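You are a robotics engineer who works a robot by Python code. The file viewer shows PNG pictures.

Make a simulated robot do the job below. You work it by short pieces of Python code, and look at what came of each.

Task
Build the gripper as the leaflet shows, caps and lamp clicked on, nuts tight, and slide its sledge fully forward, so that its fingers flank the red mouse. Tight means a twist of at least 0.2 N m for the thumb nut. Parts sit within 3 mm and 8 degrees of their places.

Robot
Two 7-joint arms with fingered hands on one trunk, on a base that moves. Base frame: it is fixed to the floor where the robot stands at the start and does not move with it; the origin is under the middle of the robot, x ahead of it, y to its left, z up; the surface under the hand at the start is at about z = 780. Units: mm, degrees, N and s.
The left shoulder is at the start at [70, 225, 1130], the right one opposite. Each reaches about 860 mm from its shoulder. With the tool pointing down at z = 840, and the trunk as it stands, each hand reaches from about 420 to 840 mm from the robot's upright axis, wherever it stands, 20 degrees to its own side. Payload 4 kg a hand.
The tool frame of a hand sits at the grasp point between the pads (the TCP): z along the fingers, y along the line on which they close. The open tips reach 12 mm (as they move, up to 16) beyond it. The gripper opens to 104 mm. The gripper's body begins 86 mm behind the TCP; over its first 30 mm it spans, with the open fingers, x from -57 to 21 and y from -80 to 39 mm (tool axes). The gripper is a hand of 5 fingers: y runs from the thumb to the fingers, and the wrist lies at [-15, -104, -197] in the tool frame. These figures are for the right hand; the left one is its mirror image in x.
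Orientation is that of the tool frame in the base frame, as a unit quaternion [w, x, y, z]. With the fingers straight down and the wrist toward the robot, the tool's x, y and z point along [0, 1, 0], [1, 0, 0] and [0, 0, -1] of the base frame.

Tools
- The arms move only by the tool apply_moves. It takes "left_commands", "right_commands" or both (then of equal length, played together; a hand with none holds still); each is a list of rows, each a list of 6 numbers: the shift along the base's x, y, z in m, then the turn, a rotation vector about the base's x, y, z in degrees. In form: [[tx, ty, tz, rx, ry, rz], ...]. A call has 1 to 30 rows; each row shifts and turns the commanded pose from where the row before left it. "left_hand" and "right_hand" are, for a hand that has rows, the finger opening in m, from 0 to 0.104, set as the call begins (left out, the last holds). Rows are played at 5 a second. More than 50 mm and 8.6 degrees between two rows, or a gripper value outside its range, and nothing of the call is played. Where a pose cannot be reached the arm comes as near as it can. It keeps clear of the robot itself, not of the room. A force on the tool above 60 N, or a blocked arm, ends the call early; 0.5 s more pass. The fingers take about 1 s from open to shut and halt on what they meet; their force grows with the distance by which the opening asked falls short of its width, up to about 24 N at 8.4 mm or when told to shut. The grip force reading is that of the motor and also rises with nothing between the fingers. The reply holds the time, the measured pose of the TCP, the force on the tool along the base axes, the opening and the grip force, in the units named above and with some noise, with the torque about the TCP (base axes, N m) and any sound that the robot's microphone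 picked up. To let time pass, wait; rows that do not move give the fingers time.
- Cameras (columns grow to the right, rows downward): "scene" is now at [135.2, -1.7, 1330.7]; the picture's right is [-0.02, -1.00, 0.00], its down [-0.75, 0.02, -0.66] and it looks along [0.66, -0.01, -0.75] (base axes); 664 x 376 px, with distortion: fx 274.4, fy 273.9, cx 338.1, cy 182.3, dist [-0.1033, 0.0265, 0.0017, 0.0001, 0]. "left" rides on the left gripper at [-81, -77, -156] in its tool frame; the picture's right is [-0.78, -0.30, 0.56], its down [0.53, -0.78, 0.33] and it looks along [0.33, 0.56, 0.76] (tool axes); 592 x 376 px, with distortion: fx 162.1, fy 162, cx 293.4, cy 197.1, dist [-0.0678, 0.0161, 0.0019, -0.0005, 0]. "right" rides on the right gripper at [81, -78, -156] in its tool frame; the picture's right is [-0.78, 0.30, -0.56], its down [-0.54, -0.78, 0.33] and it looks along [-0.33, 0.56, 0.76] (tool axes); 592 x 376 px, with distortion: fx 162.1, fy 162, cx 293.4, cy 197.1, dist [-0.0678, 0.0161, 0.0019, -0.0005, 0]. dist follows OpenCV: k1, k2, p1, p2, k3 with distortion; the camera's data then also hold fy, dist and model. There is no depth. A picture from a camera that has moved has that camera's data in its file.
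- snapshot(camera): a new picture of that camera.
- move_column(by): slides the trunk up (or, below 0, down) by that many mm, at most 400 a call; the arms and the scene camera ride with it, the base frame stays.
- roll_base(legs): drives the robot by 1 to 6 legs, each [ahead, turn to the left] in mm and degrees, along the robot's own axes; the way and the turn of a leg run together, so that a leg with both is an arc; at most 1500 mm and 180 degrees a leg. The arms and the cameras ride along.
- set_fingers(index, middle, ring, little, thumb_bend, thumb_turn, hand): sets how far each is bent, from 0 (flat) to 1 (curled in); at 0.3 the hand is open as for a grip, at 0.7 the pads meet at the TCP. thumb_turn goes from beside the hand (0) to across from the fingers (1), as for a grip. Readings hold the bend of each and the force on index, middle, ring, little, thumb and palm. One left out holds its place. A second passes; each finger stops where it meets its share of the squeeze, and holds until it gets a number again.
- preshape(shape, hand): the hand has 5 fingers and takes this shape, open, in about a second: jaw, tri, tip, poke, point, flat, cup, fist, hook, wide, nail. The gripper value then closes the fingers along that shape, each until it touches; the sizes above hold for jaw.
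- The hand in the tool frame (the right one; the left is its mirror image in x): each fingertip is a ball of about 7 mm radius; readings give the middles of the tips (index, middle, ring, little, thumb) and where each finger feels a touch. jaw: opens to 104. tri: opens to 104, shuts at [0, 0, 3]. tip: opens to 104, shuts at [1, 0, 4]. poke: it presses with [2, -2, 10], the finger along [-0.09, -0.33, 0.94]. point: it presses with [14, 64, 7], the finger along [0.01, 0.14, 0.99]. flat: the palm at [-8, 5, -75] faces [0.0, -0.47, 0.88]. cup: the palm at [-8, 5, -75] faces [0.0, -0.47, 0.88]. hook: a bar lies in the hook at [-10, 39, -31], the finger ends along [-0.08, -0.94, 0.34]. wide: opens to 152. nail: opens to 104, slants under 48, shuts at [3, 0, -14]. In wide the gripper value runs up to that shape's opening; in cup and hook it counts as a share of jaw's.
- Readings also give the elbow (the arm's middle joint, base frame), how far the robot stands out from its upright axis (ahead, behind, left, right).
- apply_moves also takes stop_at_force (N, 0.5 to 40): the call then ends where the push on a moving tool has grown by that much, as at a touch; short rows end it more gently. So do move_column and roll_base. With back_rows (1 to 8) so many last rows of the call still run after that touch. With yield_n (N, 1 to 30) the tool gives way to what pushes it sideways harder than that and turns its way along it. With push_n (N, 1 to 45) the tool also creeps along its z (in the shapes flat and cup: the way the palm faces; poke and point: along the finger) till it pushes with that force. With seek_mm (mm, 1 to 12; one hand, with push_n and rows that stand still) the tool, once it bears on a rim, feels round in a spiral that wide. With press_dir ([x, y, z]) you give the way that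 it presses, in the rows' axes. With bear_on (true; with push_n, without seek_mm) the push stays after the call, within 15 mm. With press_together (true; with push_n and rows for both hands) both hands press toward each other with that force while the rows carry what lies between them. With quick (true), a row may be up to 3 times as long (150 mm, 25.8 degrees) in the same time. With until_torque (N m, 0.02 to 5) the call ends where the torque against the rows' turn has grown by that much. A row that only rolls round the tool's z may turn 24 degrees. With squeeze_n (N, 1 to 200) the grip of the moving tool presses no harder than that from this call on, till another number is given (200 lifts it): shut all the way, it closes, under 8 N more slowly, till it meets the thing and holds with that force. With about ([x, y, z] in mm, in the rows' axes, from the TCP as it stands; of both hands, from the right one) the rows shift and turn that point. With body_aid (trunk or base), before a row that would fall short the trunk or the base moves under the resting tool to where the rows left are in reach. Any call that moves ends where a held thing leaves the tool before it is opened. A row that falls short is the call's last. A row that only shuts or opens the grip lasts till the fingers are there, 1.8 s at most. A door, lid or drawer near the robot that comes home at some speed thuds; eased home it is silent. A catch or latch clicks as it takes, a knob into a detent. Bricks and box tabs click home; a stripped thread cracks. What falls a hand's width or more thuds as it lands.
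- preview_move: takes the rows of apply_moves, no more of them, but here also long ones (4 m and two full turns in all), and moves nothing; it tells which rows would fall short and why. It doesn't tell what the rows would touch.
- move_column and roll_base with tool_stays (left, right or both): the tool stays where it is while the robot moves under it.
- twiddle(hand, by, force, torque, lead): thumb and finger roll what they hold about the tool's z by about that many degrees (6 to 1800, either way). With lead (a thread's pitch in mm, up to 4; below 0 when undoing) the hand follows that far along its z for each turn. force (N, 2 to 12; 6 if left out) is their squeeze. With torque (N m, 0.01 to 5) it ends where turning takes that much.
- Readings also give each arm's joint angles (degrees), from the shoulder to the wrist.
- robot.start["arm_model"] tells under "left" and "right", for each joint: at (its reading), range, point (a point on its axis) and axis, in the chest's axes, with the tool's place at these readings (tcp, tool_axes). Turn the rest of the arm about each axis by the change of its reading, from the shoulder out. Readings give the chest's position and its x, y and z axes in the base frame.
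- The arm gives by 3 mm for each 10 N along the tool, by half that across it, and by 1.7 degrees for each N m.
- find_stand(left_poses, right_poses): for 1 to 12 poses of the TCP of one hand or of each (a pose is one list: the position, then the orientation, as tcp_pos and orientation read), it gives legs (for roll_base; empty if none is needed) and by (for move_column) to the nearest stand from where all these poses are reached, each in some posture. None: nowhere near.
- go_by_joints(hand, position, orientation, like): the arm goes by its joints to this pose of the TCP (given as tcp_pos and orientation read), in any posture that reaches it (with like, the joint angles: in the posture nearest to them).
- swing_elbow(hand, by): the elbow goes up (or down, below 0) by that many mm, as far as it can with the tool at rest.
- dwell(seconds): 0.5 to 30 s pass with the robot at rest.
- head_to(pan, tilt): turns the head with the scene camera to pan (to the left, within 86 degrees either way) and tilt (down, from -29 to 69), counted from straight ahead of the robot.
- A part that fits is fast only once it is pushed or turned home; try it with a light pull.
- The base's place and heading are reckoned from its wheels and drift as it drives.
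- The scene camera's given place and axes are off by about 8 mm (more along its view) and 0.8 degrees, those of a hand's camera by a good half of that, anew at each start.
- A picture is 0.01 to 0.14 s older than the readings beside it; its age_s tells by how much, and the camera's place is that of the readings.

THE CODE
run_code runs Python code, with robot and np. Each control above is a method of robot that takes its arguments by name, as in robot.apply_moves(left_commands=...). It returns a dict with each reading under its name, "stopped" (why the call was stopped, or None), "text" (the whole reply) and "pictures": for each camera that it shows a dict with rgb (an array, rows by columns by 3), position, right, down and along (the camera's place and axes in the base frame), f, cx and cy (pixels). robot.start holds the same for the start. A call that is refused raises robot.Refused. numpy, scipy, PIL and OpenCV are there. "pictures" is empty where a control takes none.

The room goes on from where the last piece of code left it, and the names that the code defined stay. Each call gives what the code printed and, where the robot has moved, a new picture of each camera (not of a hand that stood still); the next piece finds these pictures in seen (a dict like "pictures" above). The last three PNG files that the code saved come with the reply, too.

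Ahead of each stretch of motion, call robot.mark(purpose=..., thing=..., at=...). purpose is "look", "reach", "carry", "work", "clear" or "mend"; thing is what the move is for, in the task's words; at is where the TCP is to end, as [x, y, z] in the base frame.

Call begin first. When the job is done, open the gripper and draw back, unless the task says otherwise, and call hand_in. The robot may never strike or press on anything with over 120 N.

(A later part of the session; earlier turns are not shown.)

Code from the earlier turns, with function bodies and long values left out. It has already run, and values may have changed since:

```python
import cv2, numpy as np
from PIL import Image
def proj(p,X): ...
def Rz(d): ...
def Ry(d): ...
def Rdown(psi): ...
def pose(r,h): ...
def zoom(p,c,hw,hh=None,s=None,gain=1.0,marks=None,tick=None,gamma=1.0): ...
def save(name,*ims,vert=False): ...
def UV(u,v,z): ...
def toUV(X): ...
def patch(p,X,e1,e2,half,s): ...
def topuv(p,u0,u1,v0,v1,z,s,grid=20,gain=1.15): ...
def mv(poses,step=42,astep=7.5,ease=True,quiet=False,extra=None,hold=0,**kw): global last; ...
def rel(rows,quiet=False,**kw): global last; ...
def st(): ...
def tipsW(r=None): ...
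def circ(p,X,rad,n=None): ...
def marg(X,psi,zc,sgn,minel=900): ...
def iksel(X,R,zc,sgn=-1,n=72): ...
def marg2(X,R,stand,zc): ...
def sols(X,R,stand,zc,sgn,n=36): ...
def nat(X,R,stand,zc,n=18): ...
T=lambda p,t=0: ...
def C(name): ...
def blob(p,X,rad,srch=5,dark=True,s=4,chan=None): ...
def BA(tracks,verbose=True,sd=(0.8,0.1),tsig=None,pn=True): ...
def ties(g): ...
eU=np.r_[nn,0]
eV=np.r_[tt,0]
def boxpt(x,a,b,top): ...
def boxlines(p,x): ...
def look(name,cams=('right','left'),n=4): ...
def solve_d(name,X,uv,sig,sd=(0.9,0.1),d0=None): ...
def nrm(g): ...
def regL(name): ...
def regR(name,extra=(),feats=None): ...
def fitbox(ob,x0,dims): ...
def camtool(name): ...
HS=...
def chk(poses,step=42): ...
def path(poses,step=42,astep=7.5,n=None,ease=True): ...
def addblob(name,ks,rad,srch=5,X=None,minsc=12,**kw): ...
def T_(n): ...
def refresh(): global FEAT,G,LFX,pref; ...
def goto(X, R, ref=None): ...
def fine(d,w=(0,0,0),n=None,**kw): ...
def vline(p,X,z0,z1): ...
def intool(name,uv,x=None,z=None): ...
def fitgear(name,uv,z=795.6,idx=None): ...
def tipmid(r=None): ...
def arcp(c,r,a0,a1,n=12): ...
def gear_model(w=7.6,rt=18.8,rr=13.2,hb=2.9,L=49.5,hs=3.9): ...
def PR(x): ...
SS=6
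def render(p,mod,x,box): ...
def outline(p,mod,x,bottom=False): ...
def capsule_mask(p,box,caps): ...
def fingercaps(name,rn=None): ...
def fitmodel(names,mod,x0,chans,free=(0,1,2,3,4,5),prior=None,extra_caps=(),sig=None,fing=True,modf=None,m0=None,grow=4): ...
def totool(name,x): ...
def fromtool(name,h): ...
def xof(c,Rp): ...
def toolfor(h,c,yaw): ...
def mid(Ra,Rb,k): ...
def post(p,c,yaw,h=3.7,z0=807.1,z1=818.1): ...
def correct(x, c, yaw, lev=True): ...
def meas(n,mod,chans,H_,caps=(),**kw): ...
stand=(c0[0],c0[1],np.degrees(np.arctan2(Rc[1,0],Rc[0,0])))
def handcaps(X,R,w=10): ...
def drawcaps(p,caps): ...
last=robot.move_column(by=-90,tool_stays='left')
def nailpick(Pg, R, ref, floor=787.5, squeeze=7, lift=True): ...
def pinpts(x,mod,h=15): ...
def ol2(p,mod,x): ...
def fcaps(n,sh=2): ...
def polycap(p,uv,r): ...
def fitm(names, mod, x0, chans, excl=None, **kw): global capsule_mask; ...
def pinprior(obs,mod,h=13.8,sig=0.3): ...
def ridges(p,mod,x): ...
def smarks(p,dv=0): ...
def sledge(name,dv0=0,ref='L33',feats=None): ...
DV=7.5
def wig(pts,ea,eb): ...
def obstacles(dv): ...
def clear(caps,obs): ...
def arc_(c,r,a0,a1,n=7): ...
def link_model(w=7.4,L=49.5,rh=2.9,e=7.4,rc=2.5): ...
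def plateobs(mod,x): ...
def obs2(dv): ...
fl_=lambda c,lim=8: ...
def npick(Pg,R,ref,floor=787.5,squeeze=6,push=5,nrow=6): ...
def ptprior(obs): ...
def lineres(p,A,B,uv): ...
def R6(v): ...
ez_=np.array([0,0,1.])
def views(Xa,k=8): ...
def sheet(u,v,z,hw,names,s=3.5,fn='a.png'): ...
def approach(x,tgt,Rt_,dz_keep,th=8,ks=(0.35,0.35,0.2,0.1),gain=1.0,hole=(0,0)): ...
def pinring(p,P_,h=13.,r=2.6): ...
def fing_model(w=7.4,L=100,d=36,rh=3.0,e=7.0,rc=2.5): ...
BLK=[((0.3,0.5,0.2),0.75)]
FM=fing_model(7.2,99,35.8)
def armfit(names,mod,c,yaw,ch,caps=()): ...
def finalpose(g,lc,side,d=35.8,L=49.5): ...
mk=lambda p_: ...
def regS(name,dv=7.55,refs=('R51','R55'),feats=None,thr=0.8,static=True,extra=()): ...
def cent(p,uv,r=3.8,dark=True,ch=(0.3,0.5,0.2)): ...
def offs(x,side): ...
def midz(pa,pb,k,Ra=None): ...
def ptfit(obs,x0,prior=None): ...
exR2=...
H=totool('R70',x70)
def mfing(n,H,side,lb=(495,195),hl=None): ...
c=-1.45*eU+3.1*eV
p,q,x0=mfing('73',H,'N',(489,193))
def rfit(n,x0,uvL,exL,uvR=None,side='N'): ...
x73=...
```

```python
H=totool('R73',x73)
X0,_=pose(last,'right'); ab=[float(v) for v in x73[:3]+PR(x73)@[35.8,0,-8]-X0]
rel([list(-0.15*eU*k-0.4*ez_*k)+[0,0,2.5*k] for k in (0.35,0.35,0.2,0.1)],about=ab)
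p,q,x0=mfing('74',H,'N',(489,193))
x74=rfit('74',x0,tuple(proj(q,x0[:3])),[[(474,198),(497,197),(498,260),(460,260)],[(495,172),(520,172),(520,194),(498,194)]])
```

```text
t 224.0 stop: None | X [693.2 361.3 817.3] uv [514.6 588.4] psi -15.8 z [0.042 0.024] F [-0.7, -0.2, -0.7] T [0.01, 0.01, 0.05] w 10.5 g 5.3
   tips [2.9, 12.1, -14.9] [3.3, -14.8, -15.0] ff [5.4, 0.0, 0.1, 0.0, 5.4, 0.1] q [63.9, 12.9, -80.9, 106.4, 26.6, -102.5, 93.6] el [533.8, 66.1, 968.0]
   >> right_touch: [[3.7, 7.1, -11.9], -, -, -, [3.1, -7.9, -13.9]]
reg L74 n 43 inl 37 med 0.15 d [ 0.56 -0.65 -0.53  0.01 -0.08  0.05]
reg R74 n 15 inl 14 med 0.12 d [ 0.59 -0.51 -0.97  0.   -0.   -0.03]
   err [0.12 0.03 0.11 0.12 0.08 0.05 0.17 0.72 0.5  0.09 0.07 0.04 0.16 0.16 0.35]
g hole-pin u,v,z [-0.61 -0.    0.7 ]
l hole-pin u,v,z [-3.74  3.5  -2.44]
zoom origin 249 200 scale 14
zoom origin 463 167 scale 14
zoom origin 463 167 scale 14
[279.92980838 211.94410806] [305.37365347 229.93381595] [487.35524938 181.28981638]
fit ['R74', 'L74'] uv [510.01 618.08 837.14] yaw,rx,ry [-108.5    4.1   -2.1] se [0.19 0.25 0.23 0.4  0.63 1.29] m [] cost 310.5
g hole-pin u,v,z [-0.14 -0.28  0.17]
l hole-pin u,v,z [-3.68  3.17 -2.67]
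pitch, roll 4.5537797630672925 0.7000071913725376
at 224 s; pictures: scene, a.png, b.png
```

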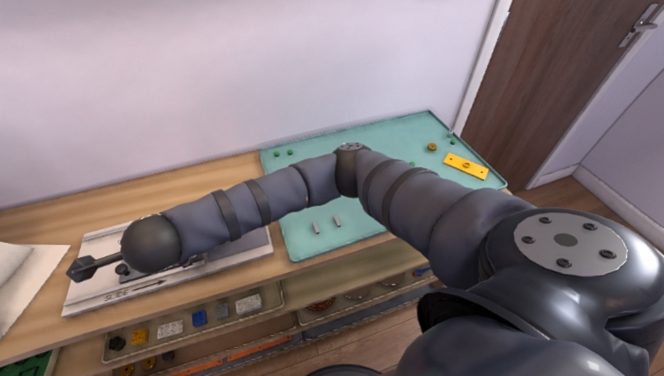

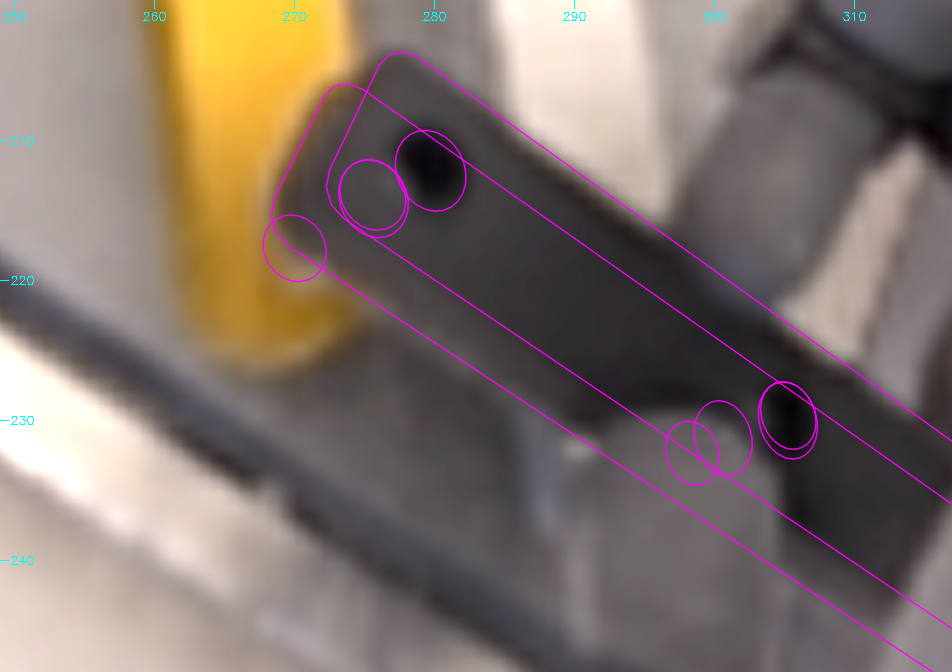

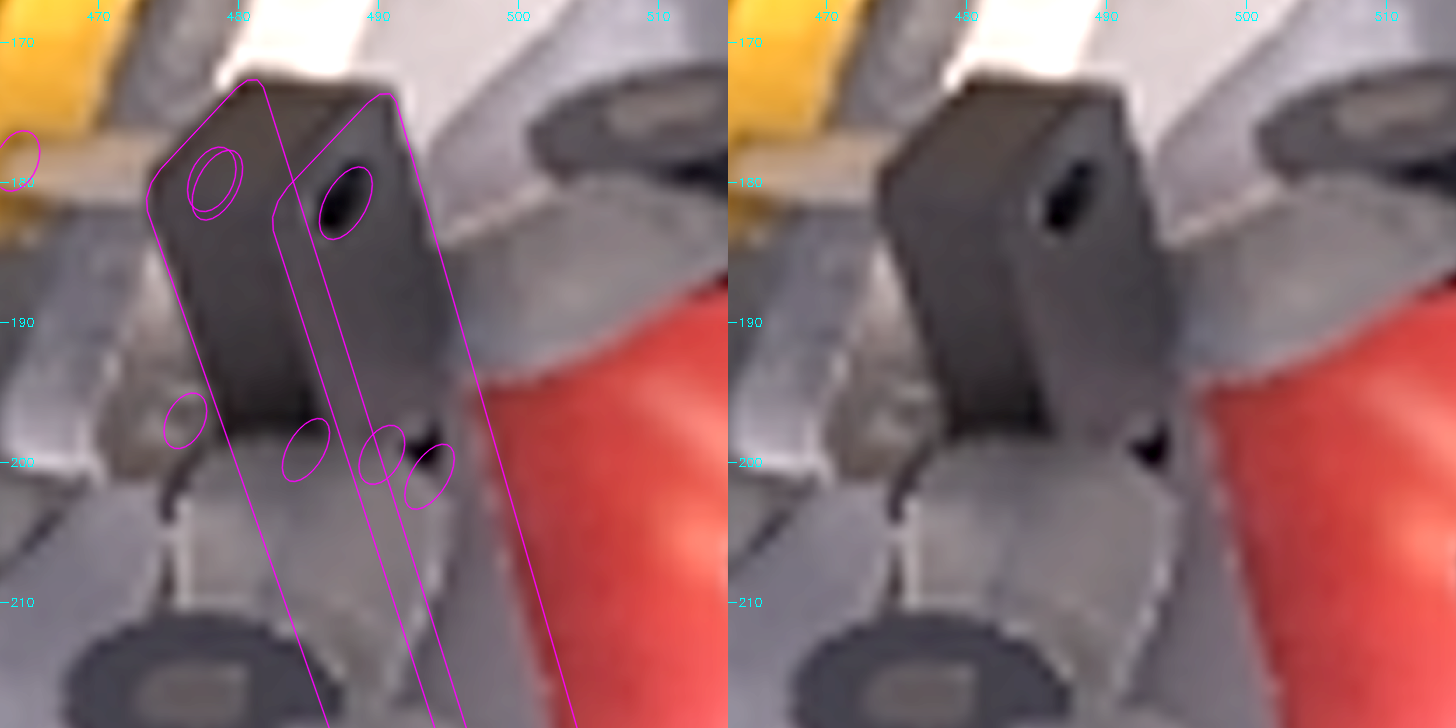

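```python
X0,_=pose(last,'right'); ab=[float(v) for v in x74[:3]+PR(x74)@[35.8,0,-8]-X0]
w=Rz(x74[3])@np.array([0,-6.0,0]); c=1.7*eU-2.1*eV
rel([list(0.1*eV-0.4*ez_)+list(w*0.35),list(0.1*eV-0.6*ez_)+list(w*0.35),list(-1.0*ez_)+list(w*0.3),R6(-2*ez_),R6(-2*ez_+c*0.3),R6(-2*ez_+c*0.4),R6(-2*ez_+c*0.3),R6(-2*ez_),R6(-2*ez_),R6(-1.5*ez_)],about=ab,stop_at_force=3.5)
p,q=look('75'); q=regL('L75'); p=regS('R75'); print(sledge('L75',DV))
xsn=np.r_[UV(512.0,616.8,823),-106.5,0,0]
save('a.png',zoom(p,(283,224),34,24,s=14,gain=1.5,gamma=0.8,marks=outline(p,FM,xsn)))
save('b.png',zoom(q,(482,193),26,26,s=14,gain=1.6,gamma=0.8,marks=outline(q,FM,xsn,True)),zoom(q,(482,193),26,26,s=14,gain=1.6,gamma=0.8))
```

```text
t 226.6 stop: stopped in row 10 (right hand): the force on the tool changed by as much as was asked; the commanded pose now lies on the row's line, as far along as the tool got | X [693.3 360.2 806.2] uv [515.1 587.4] psi -15.6 z [ 0.012 -0.076] F [-0.7, -0.2, 1.7] T [0.01, -0.02, 0.01] w 10.9 g 5.9
   tips [2.9, 12.1, -14.9] [3.3, -14.8, -15.0] ff [5.7, 0.0, 0.1, 0.0, 6.1, 0.0] q [64.6, 10.0, -82.8, 102.2, 27.0, -105.2, 91.0] el [540.2, 79.3, 966.8]
   >> right_touch: [[2.3, 6.0, -12.1], -, -, -, [3.4, -8.3, -14.4]]
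   >> stopped in row 10 (right hand): the force on the tool changed by as much as was asked; the commanded pose now lies on the row's line, as far along as the tool got
reg L75 n 41 inl 35 med 0.14 d [ 0.29 -0.58 -0.46  0.03 -0.12  0.08]
reg R75 n 13 inl 13 med 0.14 d [ 0.73 -1.34  0.21 -0.06 -0.03  0.01]
   err [0.12 0.03 0.09 0.06 0.24 0.14 0.19 0.14 0.07 0.09 0.14 0.25 0.32]
   text score 0.99 du -0.09 dv 7.75
   knob score 0.95 du 0.03 dv 7.12
   frame score 0.89 du -0.09 dv 8.31
   gear score 0.97 du -0.11 dv 7.70
   knobfoot score 0.99 du 0.13 dv 7.52
[-0.03015549  7.60931263]
zoom origin 249 200 scale 14
zoom origin 456 167 scale 14
zoom origin 456 167 scale 14
at 227 s; pictures: scene, right, a.png, b.png
```

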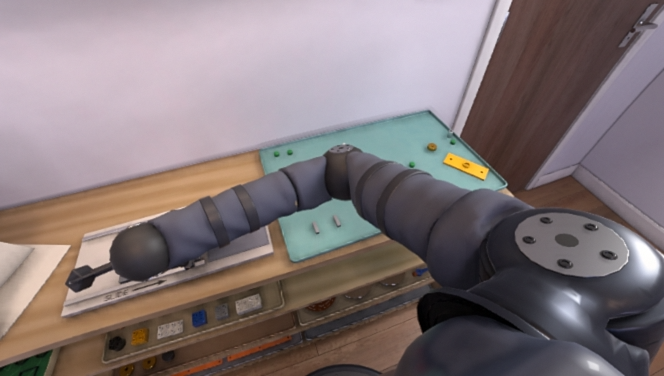

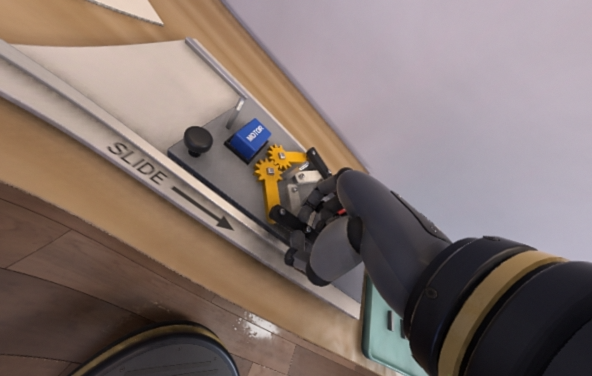

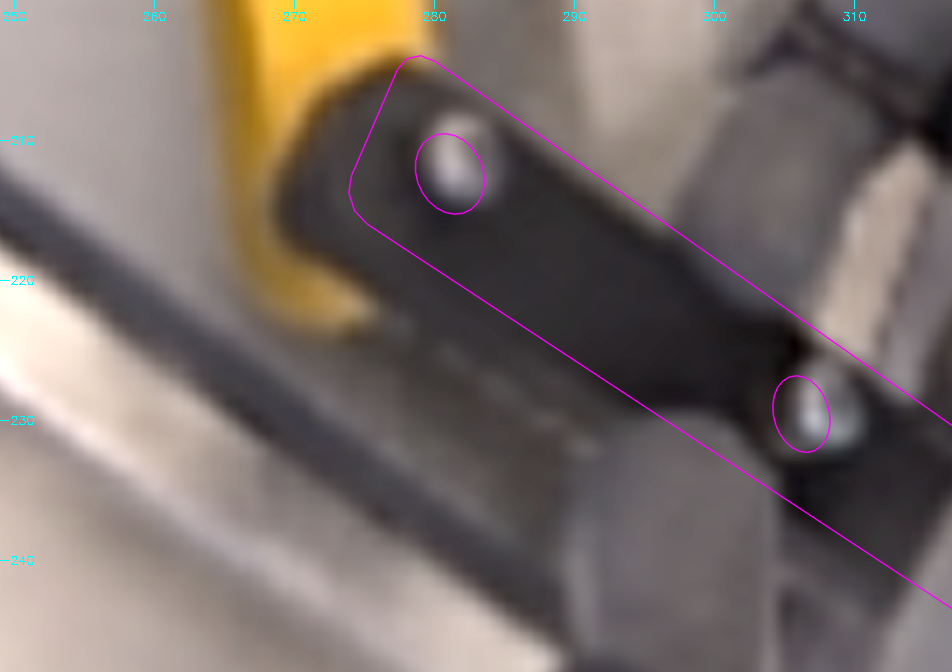

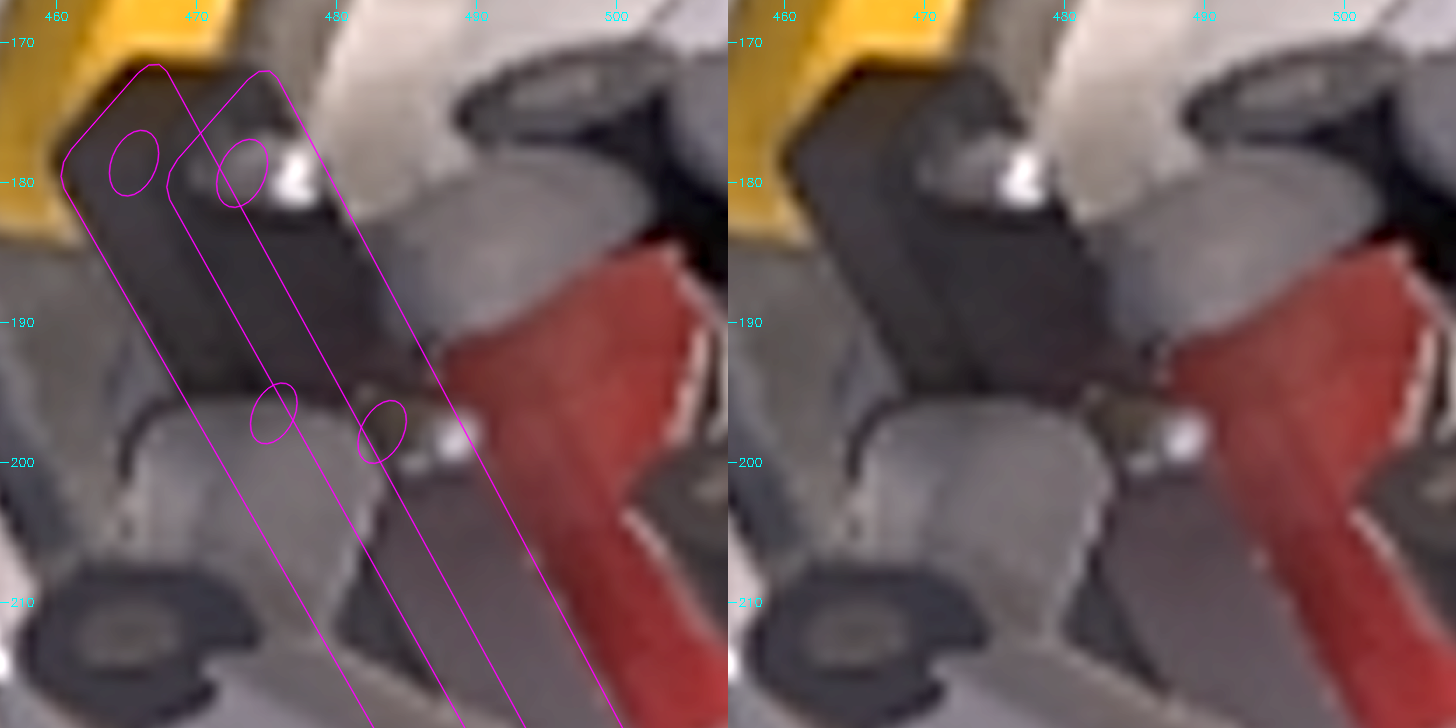

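```python
sheet(750,350,795.5,60,['R56','R57','R49','R50'],s=3.5)
vs=views(UV(634,-143,795.5)); print(vs); sheet(640,-125,795.5,60,vs,s=3.5,fn='b.png')
ims=[]
for n,c in (('R68',(597,21)),('R66',(597,21)),('R42',(597,21)),('R57',(758,318))):
    p_=C(n); ims.append(zoom(p_,proj(p_,UV(*c,792)),15,15,s=14,gain=1.4))
Image.fromarray(np.hstack(ims)).save('c.png')
```

```text
['R28', 'R27', 'R29', 'S0', 'R7', 'R8', 'S29', 'S30']
zoom origin 240 337 scale 14
zoom origin 258 333 scale 14
zoom origin 195 220 scale 14
zoom origin 183 61 scale 14
at 227 s; pictures: a.png, b.png, c.png
```

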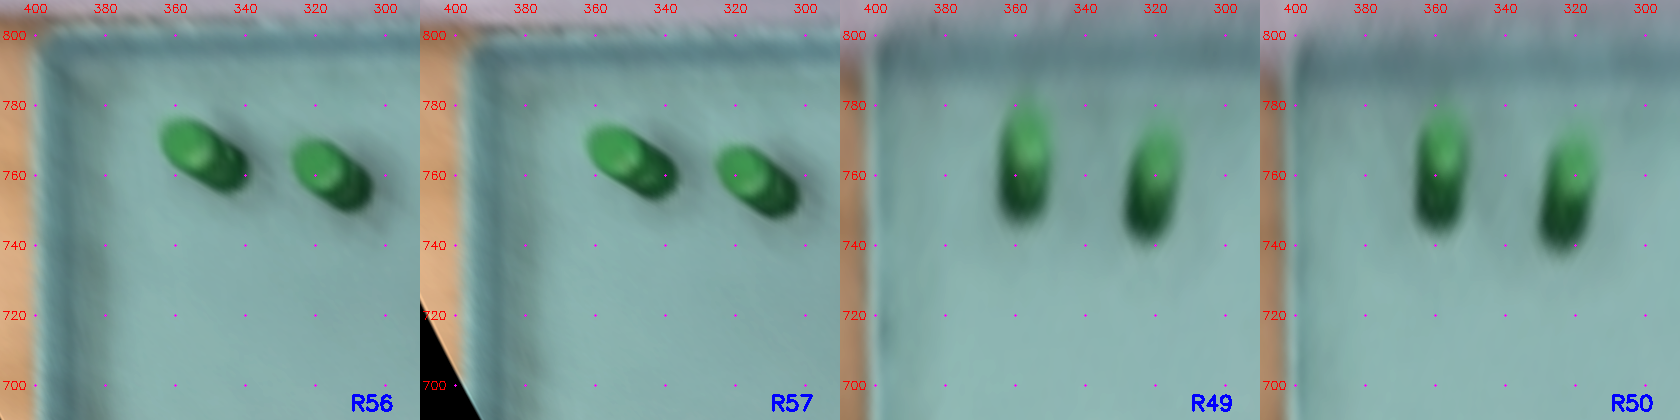

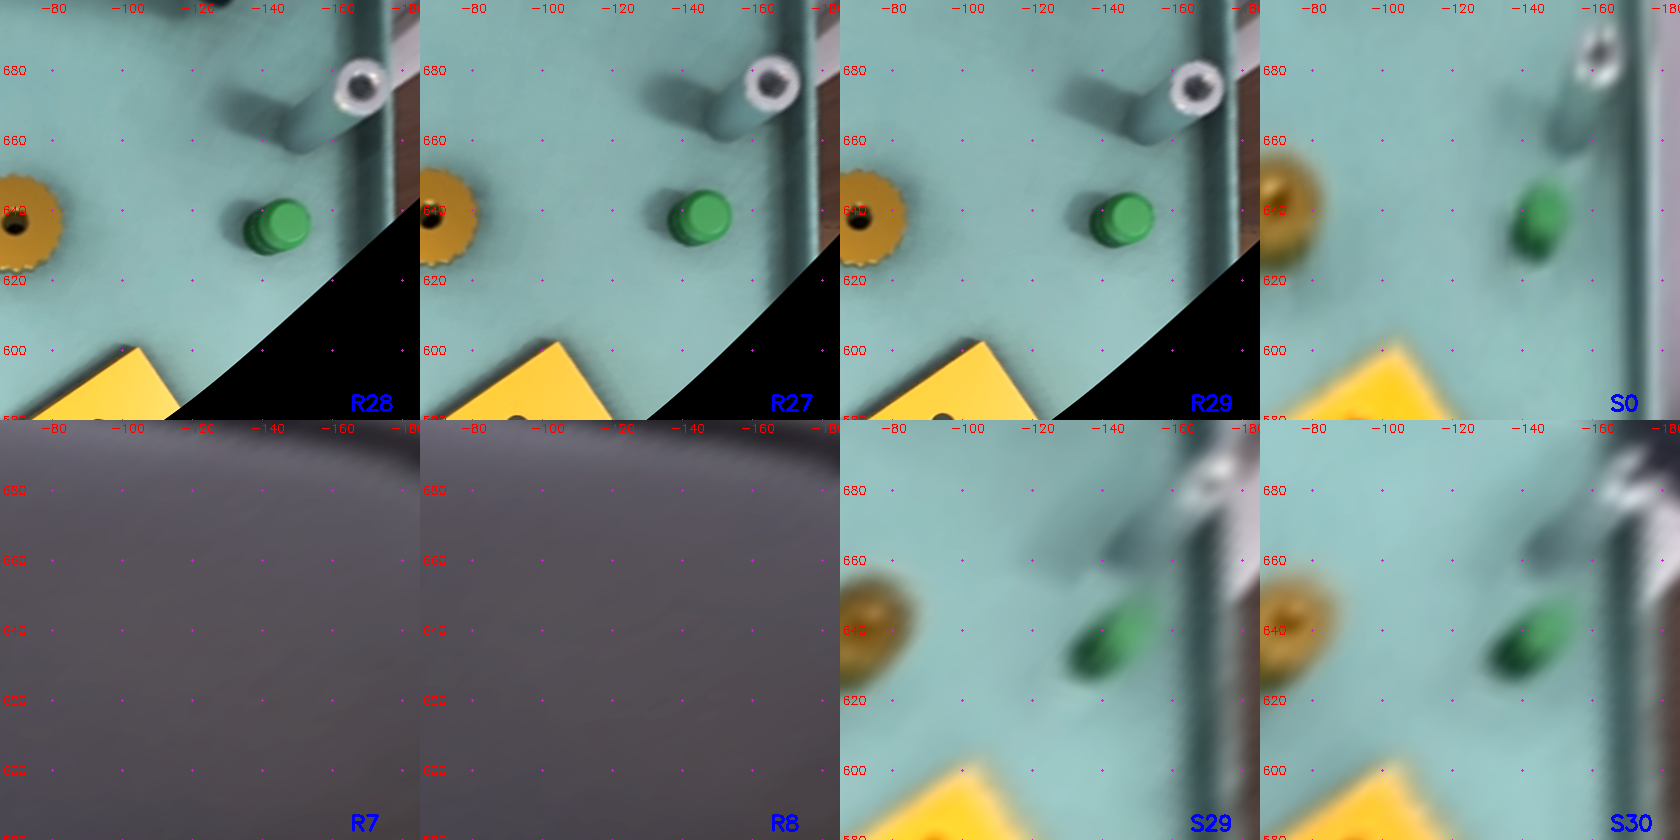

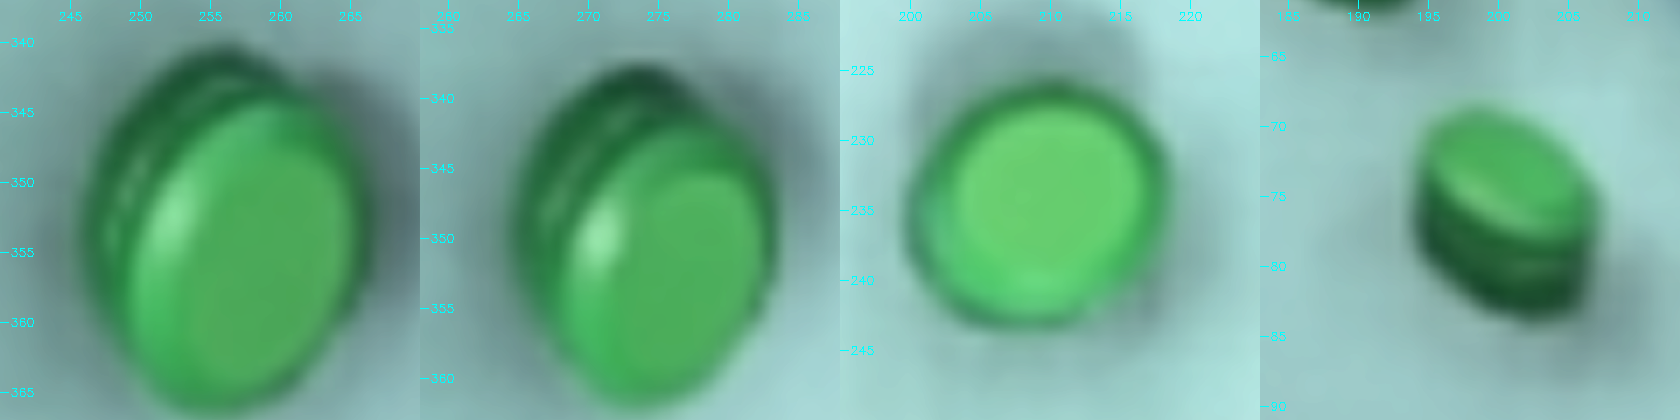

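```python
_render0=globals().get('_render0',render); _outline0=globals().get('_outline0',outline)
def ring(x,r,z,n=28): return x[:3]+np.c_[arc_((0,0),r,0,360-360/n,n),np.full(n,z)]@PR(x).T
def render(p,mod,x,box):
    if 'prof' not in mod: return _render0(p,mod,x,box)
    x0,y0,W,H_=box; pj=lambda P_:np.round(((proj(p,P_)-[x0,y0]+0.5)*SS-0.5)*16).astype(np.int32)
    rs=[pj(ring(x,r,z)) for r,z in mod['prof']]
    def fill(pts): a=np.zeros((H_*SS,W*SS),np.uint8); cv2.fillPoly(a,[cv2.convexHull(np.vstack(pts))],255,cv2.LINE_8,4); return a
    t=fill(rs[:1]); c=fill(rs[:2]); s=fill(rs); h=fill([pj(ring(x,mod['rh'],0))]) if mod.get('rh') else t*0
    return [cv2.resize(l.astype(np.float32)/255,(W,H_),interpolation=cv2.INTER_AREA) for l in (t&~h,s&~c,c&~t,h)]
def outline(p,mod,x,bottom=False):
    if 'prof' not in mod: return _outline0(p,mod,x,bottom)
    rs=[proj(p,ring(x,r,z)) for r,z in mod['prof']]; h=cv2.convexHull(np.vstack(rs).astype(np.float32))[:,0]
    o=[np.vstack([rs[0],rs[0][:1]]),np.vstack([h,h[:1]])]
    if mod.get('rh'): a=proj(p,ring(x,mod['rh'],0)); o.append(np.vstack([a,a[:1]]))
    return o
def cap_model(R=7.2,h=9,c=1.5,rh=0): return dict(prof=[(R-c,0),(R,-c),(R,-h)],th=h,rh=rh,L=0)
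GRN=[((-0.6,1,-0.6),1.0),((0.4,0.2,0.4),0.75)]
def floorfit(names,c,m0,ch,mf=cap_model):
    # fit with the underside on the tray floor: pose z is the underside
    def modf(m): md=mf(*m); md['prof']=[(r,z+md['th']) for r,z in md['prof']]; return md
    return fitmodel(names,modf(m0),np.r_[UV(*c,787.5),0,0,0],ch,free=(0,1),fing=False,modf=modf,m0=m0)
for n,c in (('R68',(597,21)),('R66',(597,21)),('R41',(597,21)),('R27',(637,-144)),('R29',(637,-144)),('R56',(761,318)),('R56',(767,355)),('R57',(760,317)),('R57',(765,353))):
    floorfit([n],c,[7.2,9,1.5],GRN)
```

```text
fit ['R68'] uv [597.61  22.41 787.5 ] yaw,rx,ry [0. 0. 0.] se [0.2  0.18 0.16 0.36 0.17] m [7.38 7.8  0.12] cost 20.3
fit ['R66'] uv [598.07  22.48 787.5 ] yaw,rx,ry [0. 0. 0.] se [0.22 0.18 0.14 0.34 0.2 ] m [7.52 8.05 0.19] cost 17.8
fit ['R41'] uv [596.91  21.39 787.5 ] yaw,rx,ry [0. 0. 0.] se [0.28 0.17 0.22 0.88 0.52] m [7.76 9.05 1.29] cost 12.4
fit ['R27'] uv [ 637.27 -143.92  787.5 ] yaw,rx,ry [0. 0. 0.] se [0.14 0.18 0.13 0.25 0.1 ] m [7.27 7.7  0.16] cost 46.5
fit ['R29'] uv [ 636.86 -144.07  787.5 ] yaw,rx,ry [0. 0. 0.] se [0.15 0.34 0.16 0.55 0.24] m [7.35 7.69 0.83] cost 53.2
fit ['R56'] uv [762.6  318.76 787.5 ] yaw,rx,ry [0. 0. 0.] se [0.52 0.42 0.31 0.99 1.15] m [7.38 8.63 0.71] cost 3.7
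fit ['R56'] uv [768.06 355.44 787.5 ] yaw,rx,ry [0. 0. 0.] se [0.49 0.35 0.22 0.56 0.72] m [7.27 8.92 0.63] cost 5.3
fit ['R57'] uv [760.69 316.95 787.5 ] yaw,rx,ry [0. 0. 0.] se [0.56 0.4  0.19 1.33 1.53] m [7.25 9.38 0.99] cost 5.9
fit ['R57'] uv [766.47 353.56 787.5 ] yaw,rx,ry [0. 0. 0.] se [0.51 0.31 0.2  0.88 0.95] m [7.21 8.93 0.44] cost 4.8
at 227 s; pictures: none, as the robot has not moved
```

```python
CM=cap_model(7.3,9,1.3)
cyl=lambda u,v,r,z1,z0=787.5:[(UV(u+r*np.cos(a),v+r*np.sin(a),z),0.) for a in np.linspace(0,6.28,24) for z in np.arange(z1,z0,-3.)]
def seg(u0,v0,u1,v1,zs): return [(UV(u0+(u1-u0)*k,v0+(v1-v0)*k,z),0.) for k in np.linspace(0,1,int(np.hypot(u1-u0,v1-v0)/2)) for z in zs]
TRAY={'cap1':cyl(767,354.5,7.3,796.5),'cap2':cyl(761.5,318,7.3,796.5),'cap3':cyl(597.5,22,7.3,796.5),'cap4':cyl(637,-144,7.3,796.5),
 'sp1':cyl(651,384,6.5,810.4),'sp2':cyl(668,-155,6.5,810.4),'nut1':cyl(542.6,14.5,13,801),'nut2':cyl(638,-70,13,801),'or1':cyl(684,160,9,801),'or2':cyl(527,90,9,801),'lamp':cyl(722,171,7,812),
 'rimF':seg(801,-172,801,397,(796,792)),'rimL':seg(441,397,801,397,(796,792)),'rimR':seg(441,-172,801,-172,(796,792)),'rimN':seg(441,-172,441,397,(796,792)),
 'plate':seg(602,-104,577,-66,(793,))+seg(602,-104,505,-168,(793,))}
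def maxu(X,R): return max(toUV(X+R@np.array(a[:3]))[0]+a[3] for a in HS) if len(HS[0])==4 else max(toUV(X+R@np.array(a,float))[0]+r for a,r in HS)
def scan(name,u,v,w,gone=(),psis=range(-100,230,10),ztcp=780.5,tilt=0):
    ob={k:val for k,val in TRAY.items() if k!=name and k not in gone and np.linalg.norm(np.array([a for a,_ in val])[:,:2]-UV(u,v,0)[:2],axis=1).min()<80}
    for ps_ in psis:
        R_=Rdown(ps_)@Ry(tilt); X_=UV(u,v,ztcp+7.5)-R_@[2.5,-0.5,-7.5]; c=clear(handcaps(X_,R_,w),ob); m=min([val[0] for val in c.values()],default=99); mu=maxu(X_,R_)
        if m>-1 and mu<815: print(name,'psi',ps_,'maxu %.0f'%mu,'reach',round(nat(X_,R_,stand,1110)),round(nat(X_,R_,stand,1200)),fl_(c,6))
print(HS)
scan('cap2',761.5,318,23); scan('cap1',767,354.5,23,gone=('cap2',),psis=range(-100,230,5)); scan('cap4',637,-144,23)
```

```text
[[   0.   20.    4.    7.]
 [   0.  -22.    3.    7.]
 [   4.   37.  -40.   11.]
 [   8.   25.  -85.   14.]
 [ -45.   25.  -85.   13.]
 [ -45.   25.  -50.   11.]
 [ -20.   28.  -35.   11.]
 [   0.  -28.  -20.   11.]
 [   0.  -45.  -70.   22.]
 [ -20.  -50. -120.   38.]
 [ -15. -104. -197.   42.]
 [  81.  -78. -156.   32.]]
cap2 psi -70 maxu 801 reach 30 38 {}
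cap2 psi -60 maxu 803 reach 35 43 {'rimF': (4.8, 1)}
cap2 psi -50 maxu 806 reach 41 46 {'rimF': (2.0, 1)}
cap2 psi -40 maxu 809 reach 45 48 {'rimF': (0.0, 1)}
cap2 psi -10 maxu 809 reach 57 53 {'rimF': (-0.3, 1)}
cap1 psi -70 maxu 807 reach 30 33 {'rimF': (3.1, 1), 'rimL': (0.4, 4)}
cap1 psi -65 maxu 806 reach 32 36 {'rimF': (1.3, 1), 'rimL': (2.7, 4)}
cap1 psi -60 maxu 808 reach 35 39 {'rimF': (-0.4, 1), 'rimL': (5.3, 4)}
cap4 psi -10 maxu 684 reach 26 35 {'sp2': (1.3, 7)}
cap4 psi 0 maxu 691 reach 17 27 {'sp2': (1.2, 7), 'rimR': (2.8, 4)}
cap4 psi 170 maxu 777 reach -1 -1 {'sp2': (1.6, 3)}
cap4 psi 180 maxu 770 reach -1 -1 {}
cap4 psi 190 maxu 776 reach 8 -1 {'rimR': (1.7, 1)}
at 227 s; pictures: none, as the robot has not moved
```

```python
X0,R0_=pose(last,'right')
robot.mark(purpose='clear',thing='black finger',at=[float(v) for v in X0+[0,0,40]])
rel([R6([0,0,1.0]),R6([0,0,0.6]),R6([0,0,0.4])],right_hand=0.019)
X0,R0_=pose(last,'right'); RC=Rdown(-60); c2=UV(761.5,318,787.5); XC=np.r_[c2[:2],806]-RC@[2.5,-0.5,0]
way=[(X0+[0,0,16],R0_),(X0+[2,-6,46],R0_),(X0+[30,-90,62],Rdown(-28)),(XC+[-35,70,48],Rdown(-54)),(XC+[-4,8,18],RC),(XC,RC)]
print(chk(way))
robot.mark(purpose='reach',thing='green cap',at=[float(v) for v in XC-[0,0,27]])
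mv(way,right_hand=0.023)
p,q=look('76'); q=regL('L76'); print(sledge('L76',DV))
def capfit(n,c,mod,ch,ex=None,z=787.5):
    x=fitm(['R'+n],mod,np.r_[c[:2],z+mod['th'],0,0,0],ch,excl={'R'+n:ex or []},free=(0,1)); return x
x76=capfit('76',c2,CM,GRN)
save('a.png',zoom(p,proj(p,c2),35,30,s=12,gain=1.3,marks=outline(p,CM,x76)))
save('b.png',zoom(q,(505,175),65,75,s=7,gain=1.2,gamma=0.85))
```

```text
t 227.6 stop: None | X [694.6 359.  808.1] uv [516.7 586.8] psi -15.6 z [ 0.012 -0.076] F [-0.1, 0.0, -0.3] T [-0.01, -0.02, 0.01] w 18.4 g 0.1
   tips [2.3, 16.1, -13.8] [3.2, -18.0, -15.3] ff [0.0, 0.0, 0.0, 0.0, 0.0, 0.0] q [64.7, 10.1, -82.7, 102.3, 27.1, -105.4, 90.9] el [540.2, 79.3, 966.8]
rows 13 max u [563, 563, 570, 594, 623, 648, 672, 696, 720, 743, 770, 794, 801, 803]
every row is in reach
right fingertips at the last pose, as now bent (base frame): [[833.0, 5.0, 820.0], [813.0, 16.0, 860.0], [798.0, 10.0, 869.0], [787.0, 4.0, 874.0], [816.0, 34.0, 821.0]]
None
t 230.6 stop: None | X [821.7  18.  805.7] uv [759.  315.3] psi -59.9 z [-0.001  0.004] F [-0.2, -0.2, 0.5] T [-0.01, 0.02, -0.01] w 23.6 g 0.0
   tips [3.3, 18.9, -13.1] [1.8, -19.9, -14.5] ff [0.1, 0.0, 0.0, 0.0, 0.1, 0.0] q [68.7, 37.0, -74.1, 78.1, 36.1, -91.7, 94.0] el [490.7, -56.0, 1014.0]
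reg L76 n 42 inl 35 med 0.09 d [ 0.15 -0.56 -0.33  0.02 -0.13  0.09]
   text score 0.99 du 0.05 dv 7.73
   knob score 0.98 du 0.20 dv 7.30
   frame score 0.85 du -0.05 dv 8.45
   gear score 0.96 du -0.07 dv 7.62
   knobfoot score 0.99 du -0.00 dv 7.74
[0.02021553 7.67300674]
fit ['R76'] uv [762.19 319.58 796.5 ] yaw,rx,ry [0. 0. 0.] se [0.35 0.38] m [] cost 6.5
zoom origin 248 200 scale 12
zoom origin 440 100 scale 7
at 231 s; pictures: scene, right, a.png, b.png
```

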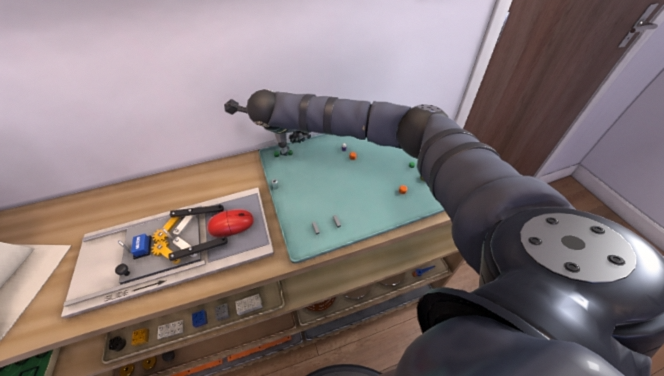

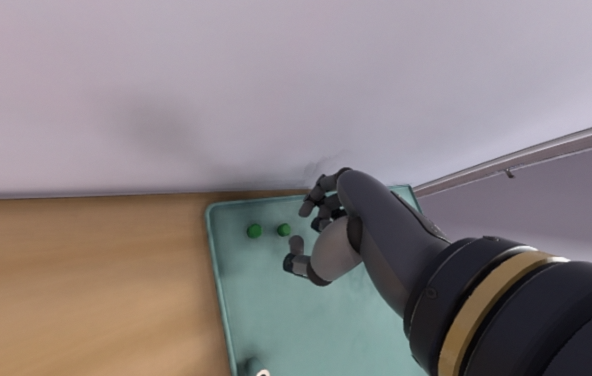

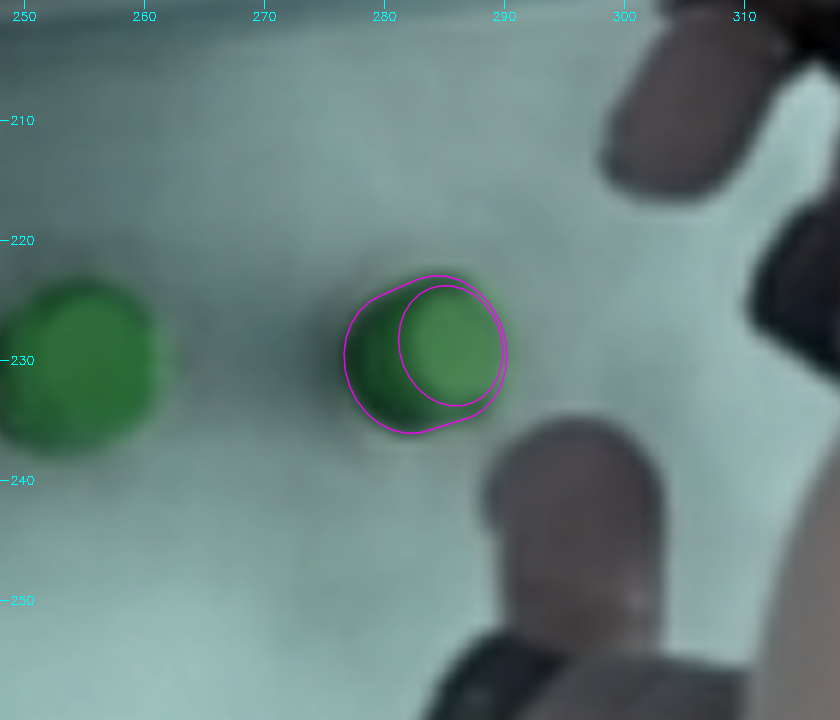

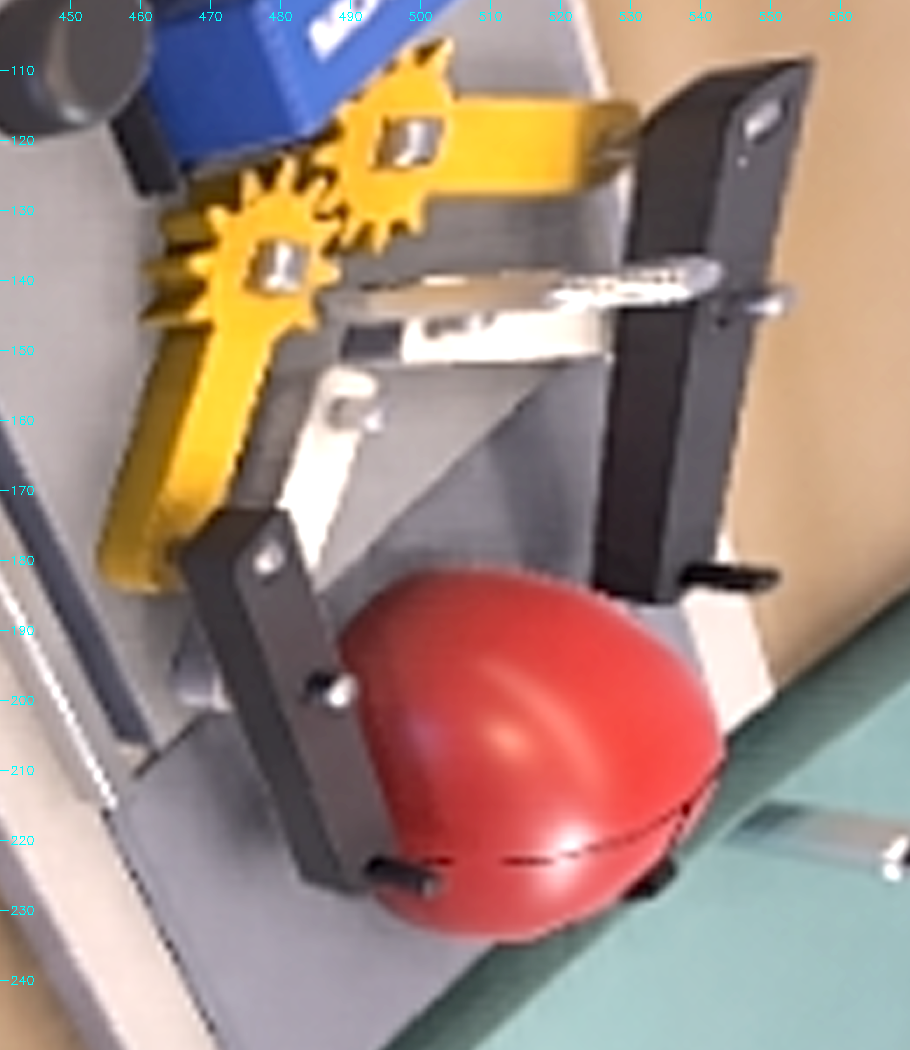

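```python
ok=npick(x76[:3],RC,'R76')
if ok:
    robot.mark(purpose='carry',thing='green cap',at=[float(v) for v in UV(617,581,816)])
    rel([[0,0,4,0,0,0],[0,0,6,0,0,0],[0,0,8,0,0,0],[0,0,6,0,0,0]])
p=look('77',('right',))[0]
Xc_,Rc_=camtool('R77'); x0=np.r_[Xc_+Rc_@[2.8,-1,-17],0,0,0]
save('a.png',zoom(p,(299,226),20,20,s=18,gain=1.4,marks=outline(p,CM,x0)))
```

```text
move [  2.8   2.3 -25.9] [-0.1  0.2 -0.3]
t 233.0 stop: stopped in row 7 (right hand): the force on the tool changed by as much as was asked; the commanded pose now lies on the row's line, as far along as the tool got | X [825.2  20.2 779.3] uv [761.5 318.6] psi -60.1 z [0. 0.] F [0.6, 0.5, 1.6] T [-0.04, 0.0, 0.0] w 22.8 g 0.1
   tips [1.8, 19.1, -14.2] [1.8, -19.9, -14.5] ff [1.3, 0.0, 0.0, 0.0, 0.0, 0.1] q [67.5, 35.3, -76.1, 74.8, 35.4, -88.8, 95.6] el [490.8, -49.3, 1004.6]
   >> right_touch: [[5.9, 15.5, -6.0], -, -, -, -]
   >> stopped in row 7 (right hand): the force on the tool changed by as much as was asked; the commanded pose now lies on the row's line, as far along as the tool got
   tips z [793.5 793.8]
t 235.3 stop: None | X [824.2  20.9 778.1] uv [760.3 318.9] psi -60.3 z [ 0.004 -0.001] F [-0.4, -0.4, 5.0] T [0.0, -0.07, -0.01] w 11.3 g 6.0
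   tips [3.0, 11.5, -14.4] [3.1, -14.9, -15.3] ff [9.7, 0.0, 0.0, 0.1, 6.0, 0.1] q [67.3, 35.3, -76.1, 74.6, 35.1, -88.6, 95.7] el [489.3, -49.0, 1004.5]
   >> right_touch: [[4.3, 10.2, -10.4], -, -, -, [3.3, -8.5, -13.4]]
t 236.5 stop: None | X [825.1  19.1 799.5] uv [761.8 317.5] psi -60.2 z [0. 0.] F [0.2, 0.4, 0.5] T [0.04, -0.03, 0.0] w 10.7 g 5.5
   tips [3.0, 11.5, -14.4] [3.1, -14.9, -15.3] ff [4.3, 0.1, 0.1, 0.0, 4.3, 0.0] q [68.9, 36.0, -74.9, 76.3, 36.1, -91.0, 94.4] el [491.0, -55.5, 1016.7]
   >> right_touch: [[3.5, 7.2, -12.7], -, -, -, [2.6, -7.3, -15.1]]
zoom origin 279 206 scale 18
at 237 s; pictures: scene, right, a.png
```

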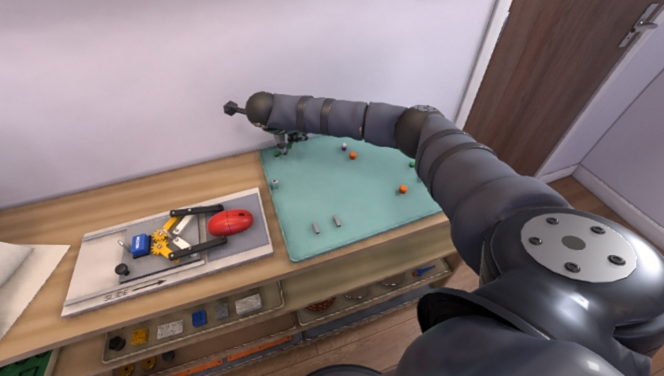

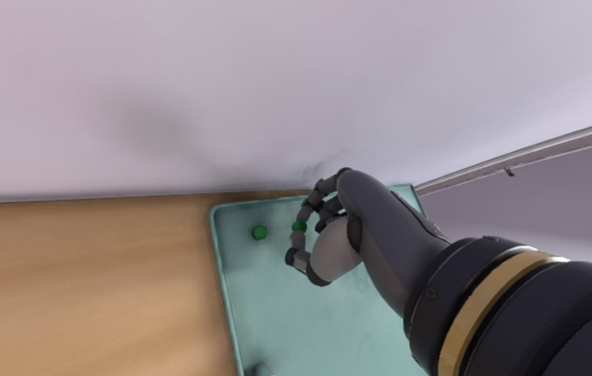

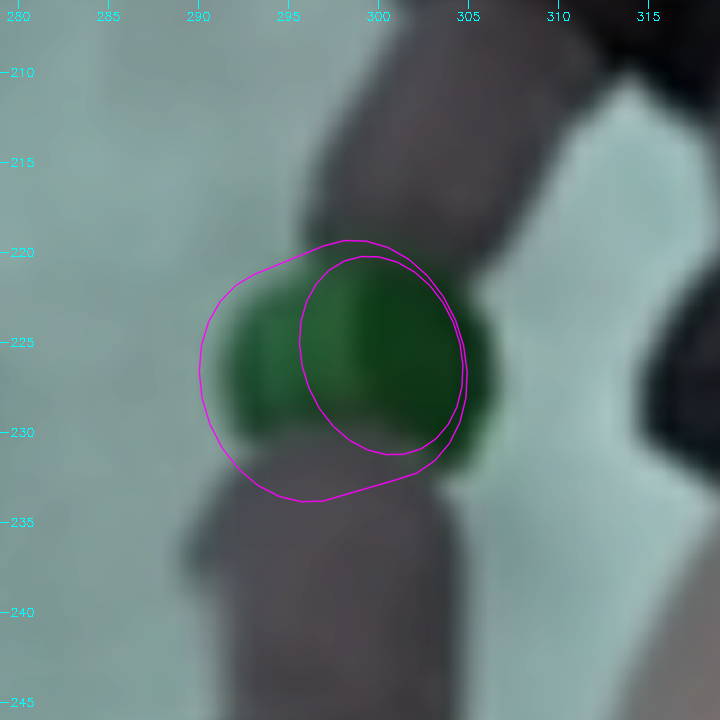

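```python
X0,R0_=pose(last,'right'); Rn=Rdown(25)
hin=np.array([2,-1,-17.5]); tgt=UV(616.6,581.3,829)
Xn=tgt+[0,0,9+12]-Rn@hin
way=[(X0+[-6,4,24],R0_),(X0+[-30,70,58],Rdown(-40)),(Xn+[2,-85,32],Rdown(14)),(Xn+[0,-12,18],Rn),(Xn+[0,-1,7],Rn),(Xn,Rn)]
print(Xn,chk(way,34))
mv(way,step=34)
p,q=look('78'); q=regL('L78'); print(sledge('L78',DV)); p=regS('R78')
Xc_,Rc_=camtool('R78'); x0=np.r_[Xc_+Rc_@hin,0,0,0]
save('a.png',zoom(p,(292,226),26,20,s=17,gain=1.6,gamma=0.8,marks=outline(p,CM,x0)+pinring(p,tgt,5,2.75)))
save('b.png',zoom(q,(562,140),30,22,s=15,gain=1.4,gamma=0.8,marks=outline(q,CM,x0)+pinring(q,tgt,5,2.75)))
```

```text
rows 16 max u [804, 800, 788, 771, 757, 749, 741, 734, 727, 723, 720, 715, 708, 696, 685, 682, 682]
every row is in reach
right fingertips at the last pose, as now bent (base frame): [[797.0, 324.0, 846.0], [788.0, 308.0, 890.0], [794.0, 291.0, 897.0], [799.0, 281.0, 903.0], [774.0, 313.0, 847.0]]
[787.39029551 316.22140457 832.5       ] None
t 240.1 stop: None | X [789.2 315.5 831.4] uv [620.7 580.6] psi 24.9 z [ 0.002 -0.001] F [-0.3, -0.2, -0.9] T [0.01, -0.03, 0.03] w 9.3 g 5.4
   tips [2.8, 10.8, -12.9] [3.1, -14.9, -15.3] ff [5.4, 0.0, 0.0, 0.0, 5.6, 0.1] q [72.4, 25.2, -79.5, 91.8, 51.3, -63.6, 40.2] el [530.8, -3.8, 1015.8]
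   >> right_touch: [[3.8, 6.1, -12.4], -, -, -, [2.8, -9.1, -13.3]]
reg L78 n 41 inl 36 med 0.10 d [ 0.21 -0.57 -0.35  0.03 -0.13  0.09]
   text score 0.99 du -0.04 dv 7.76
   knob score 0.96 du 0.09 dv 7.23
   frame score 0.90 du 0.08 dv 7.93
   gear score 0.96 du -0.25 dv 7.75
   knobfoot score 0.99 du 0.16 dv 7.64
[0.07584629 7.75345866]
reg R78 n 15 inl 14 med 0.14 d [ 0.07 -0.85 -0.79 -0.04 -0.01  0.01]
   err [0.16 0.07 0.1  0.14 0.13 0.15 0.43 0.55 0.23 0.07 0.15 0.05 0.04 0.12 0.34]
zoom origin 266 206 scale 17
zoom origin 532 118 scale 15
at 240 s; pictures: scene, right, a.png, b.png
```

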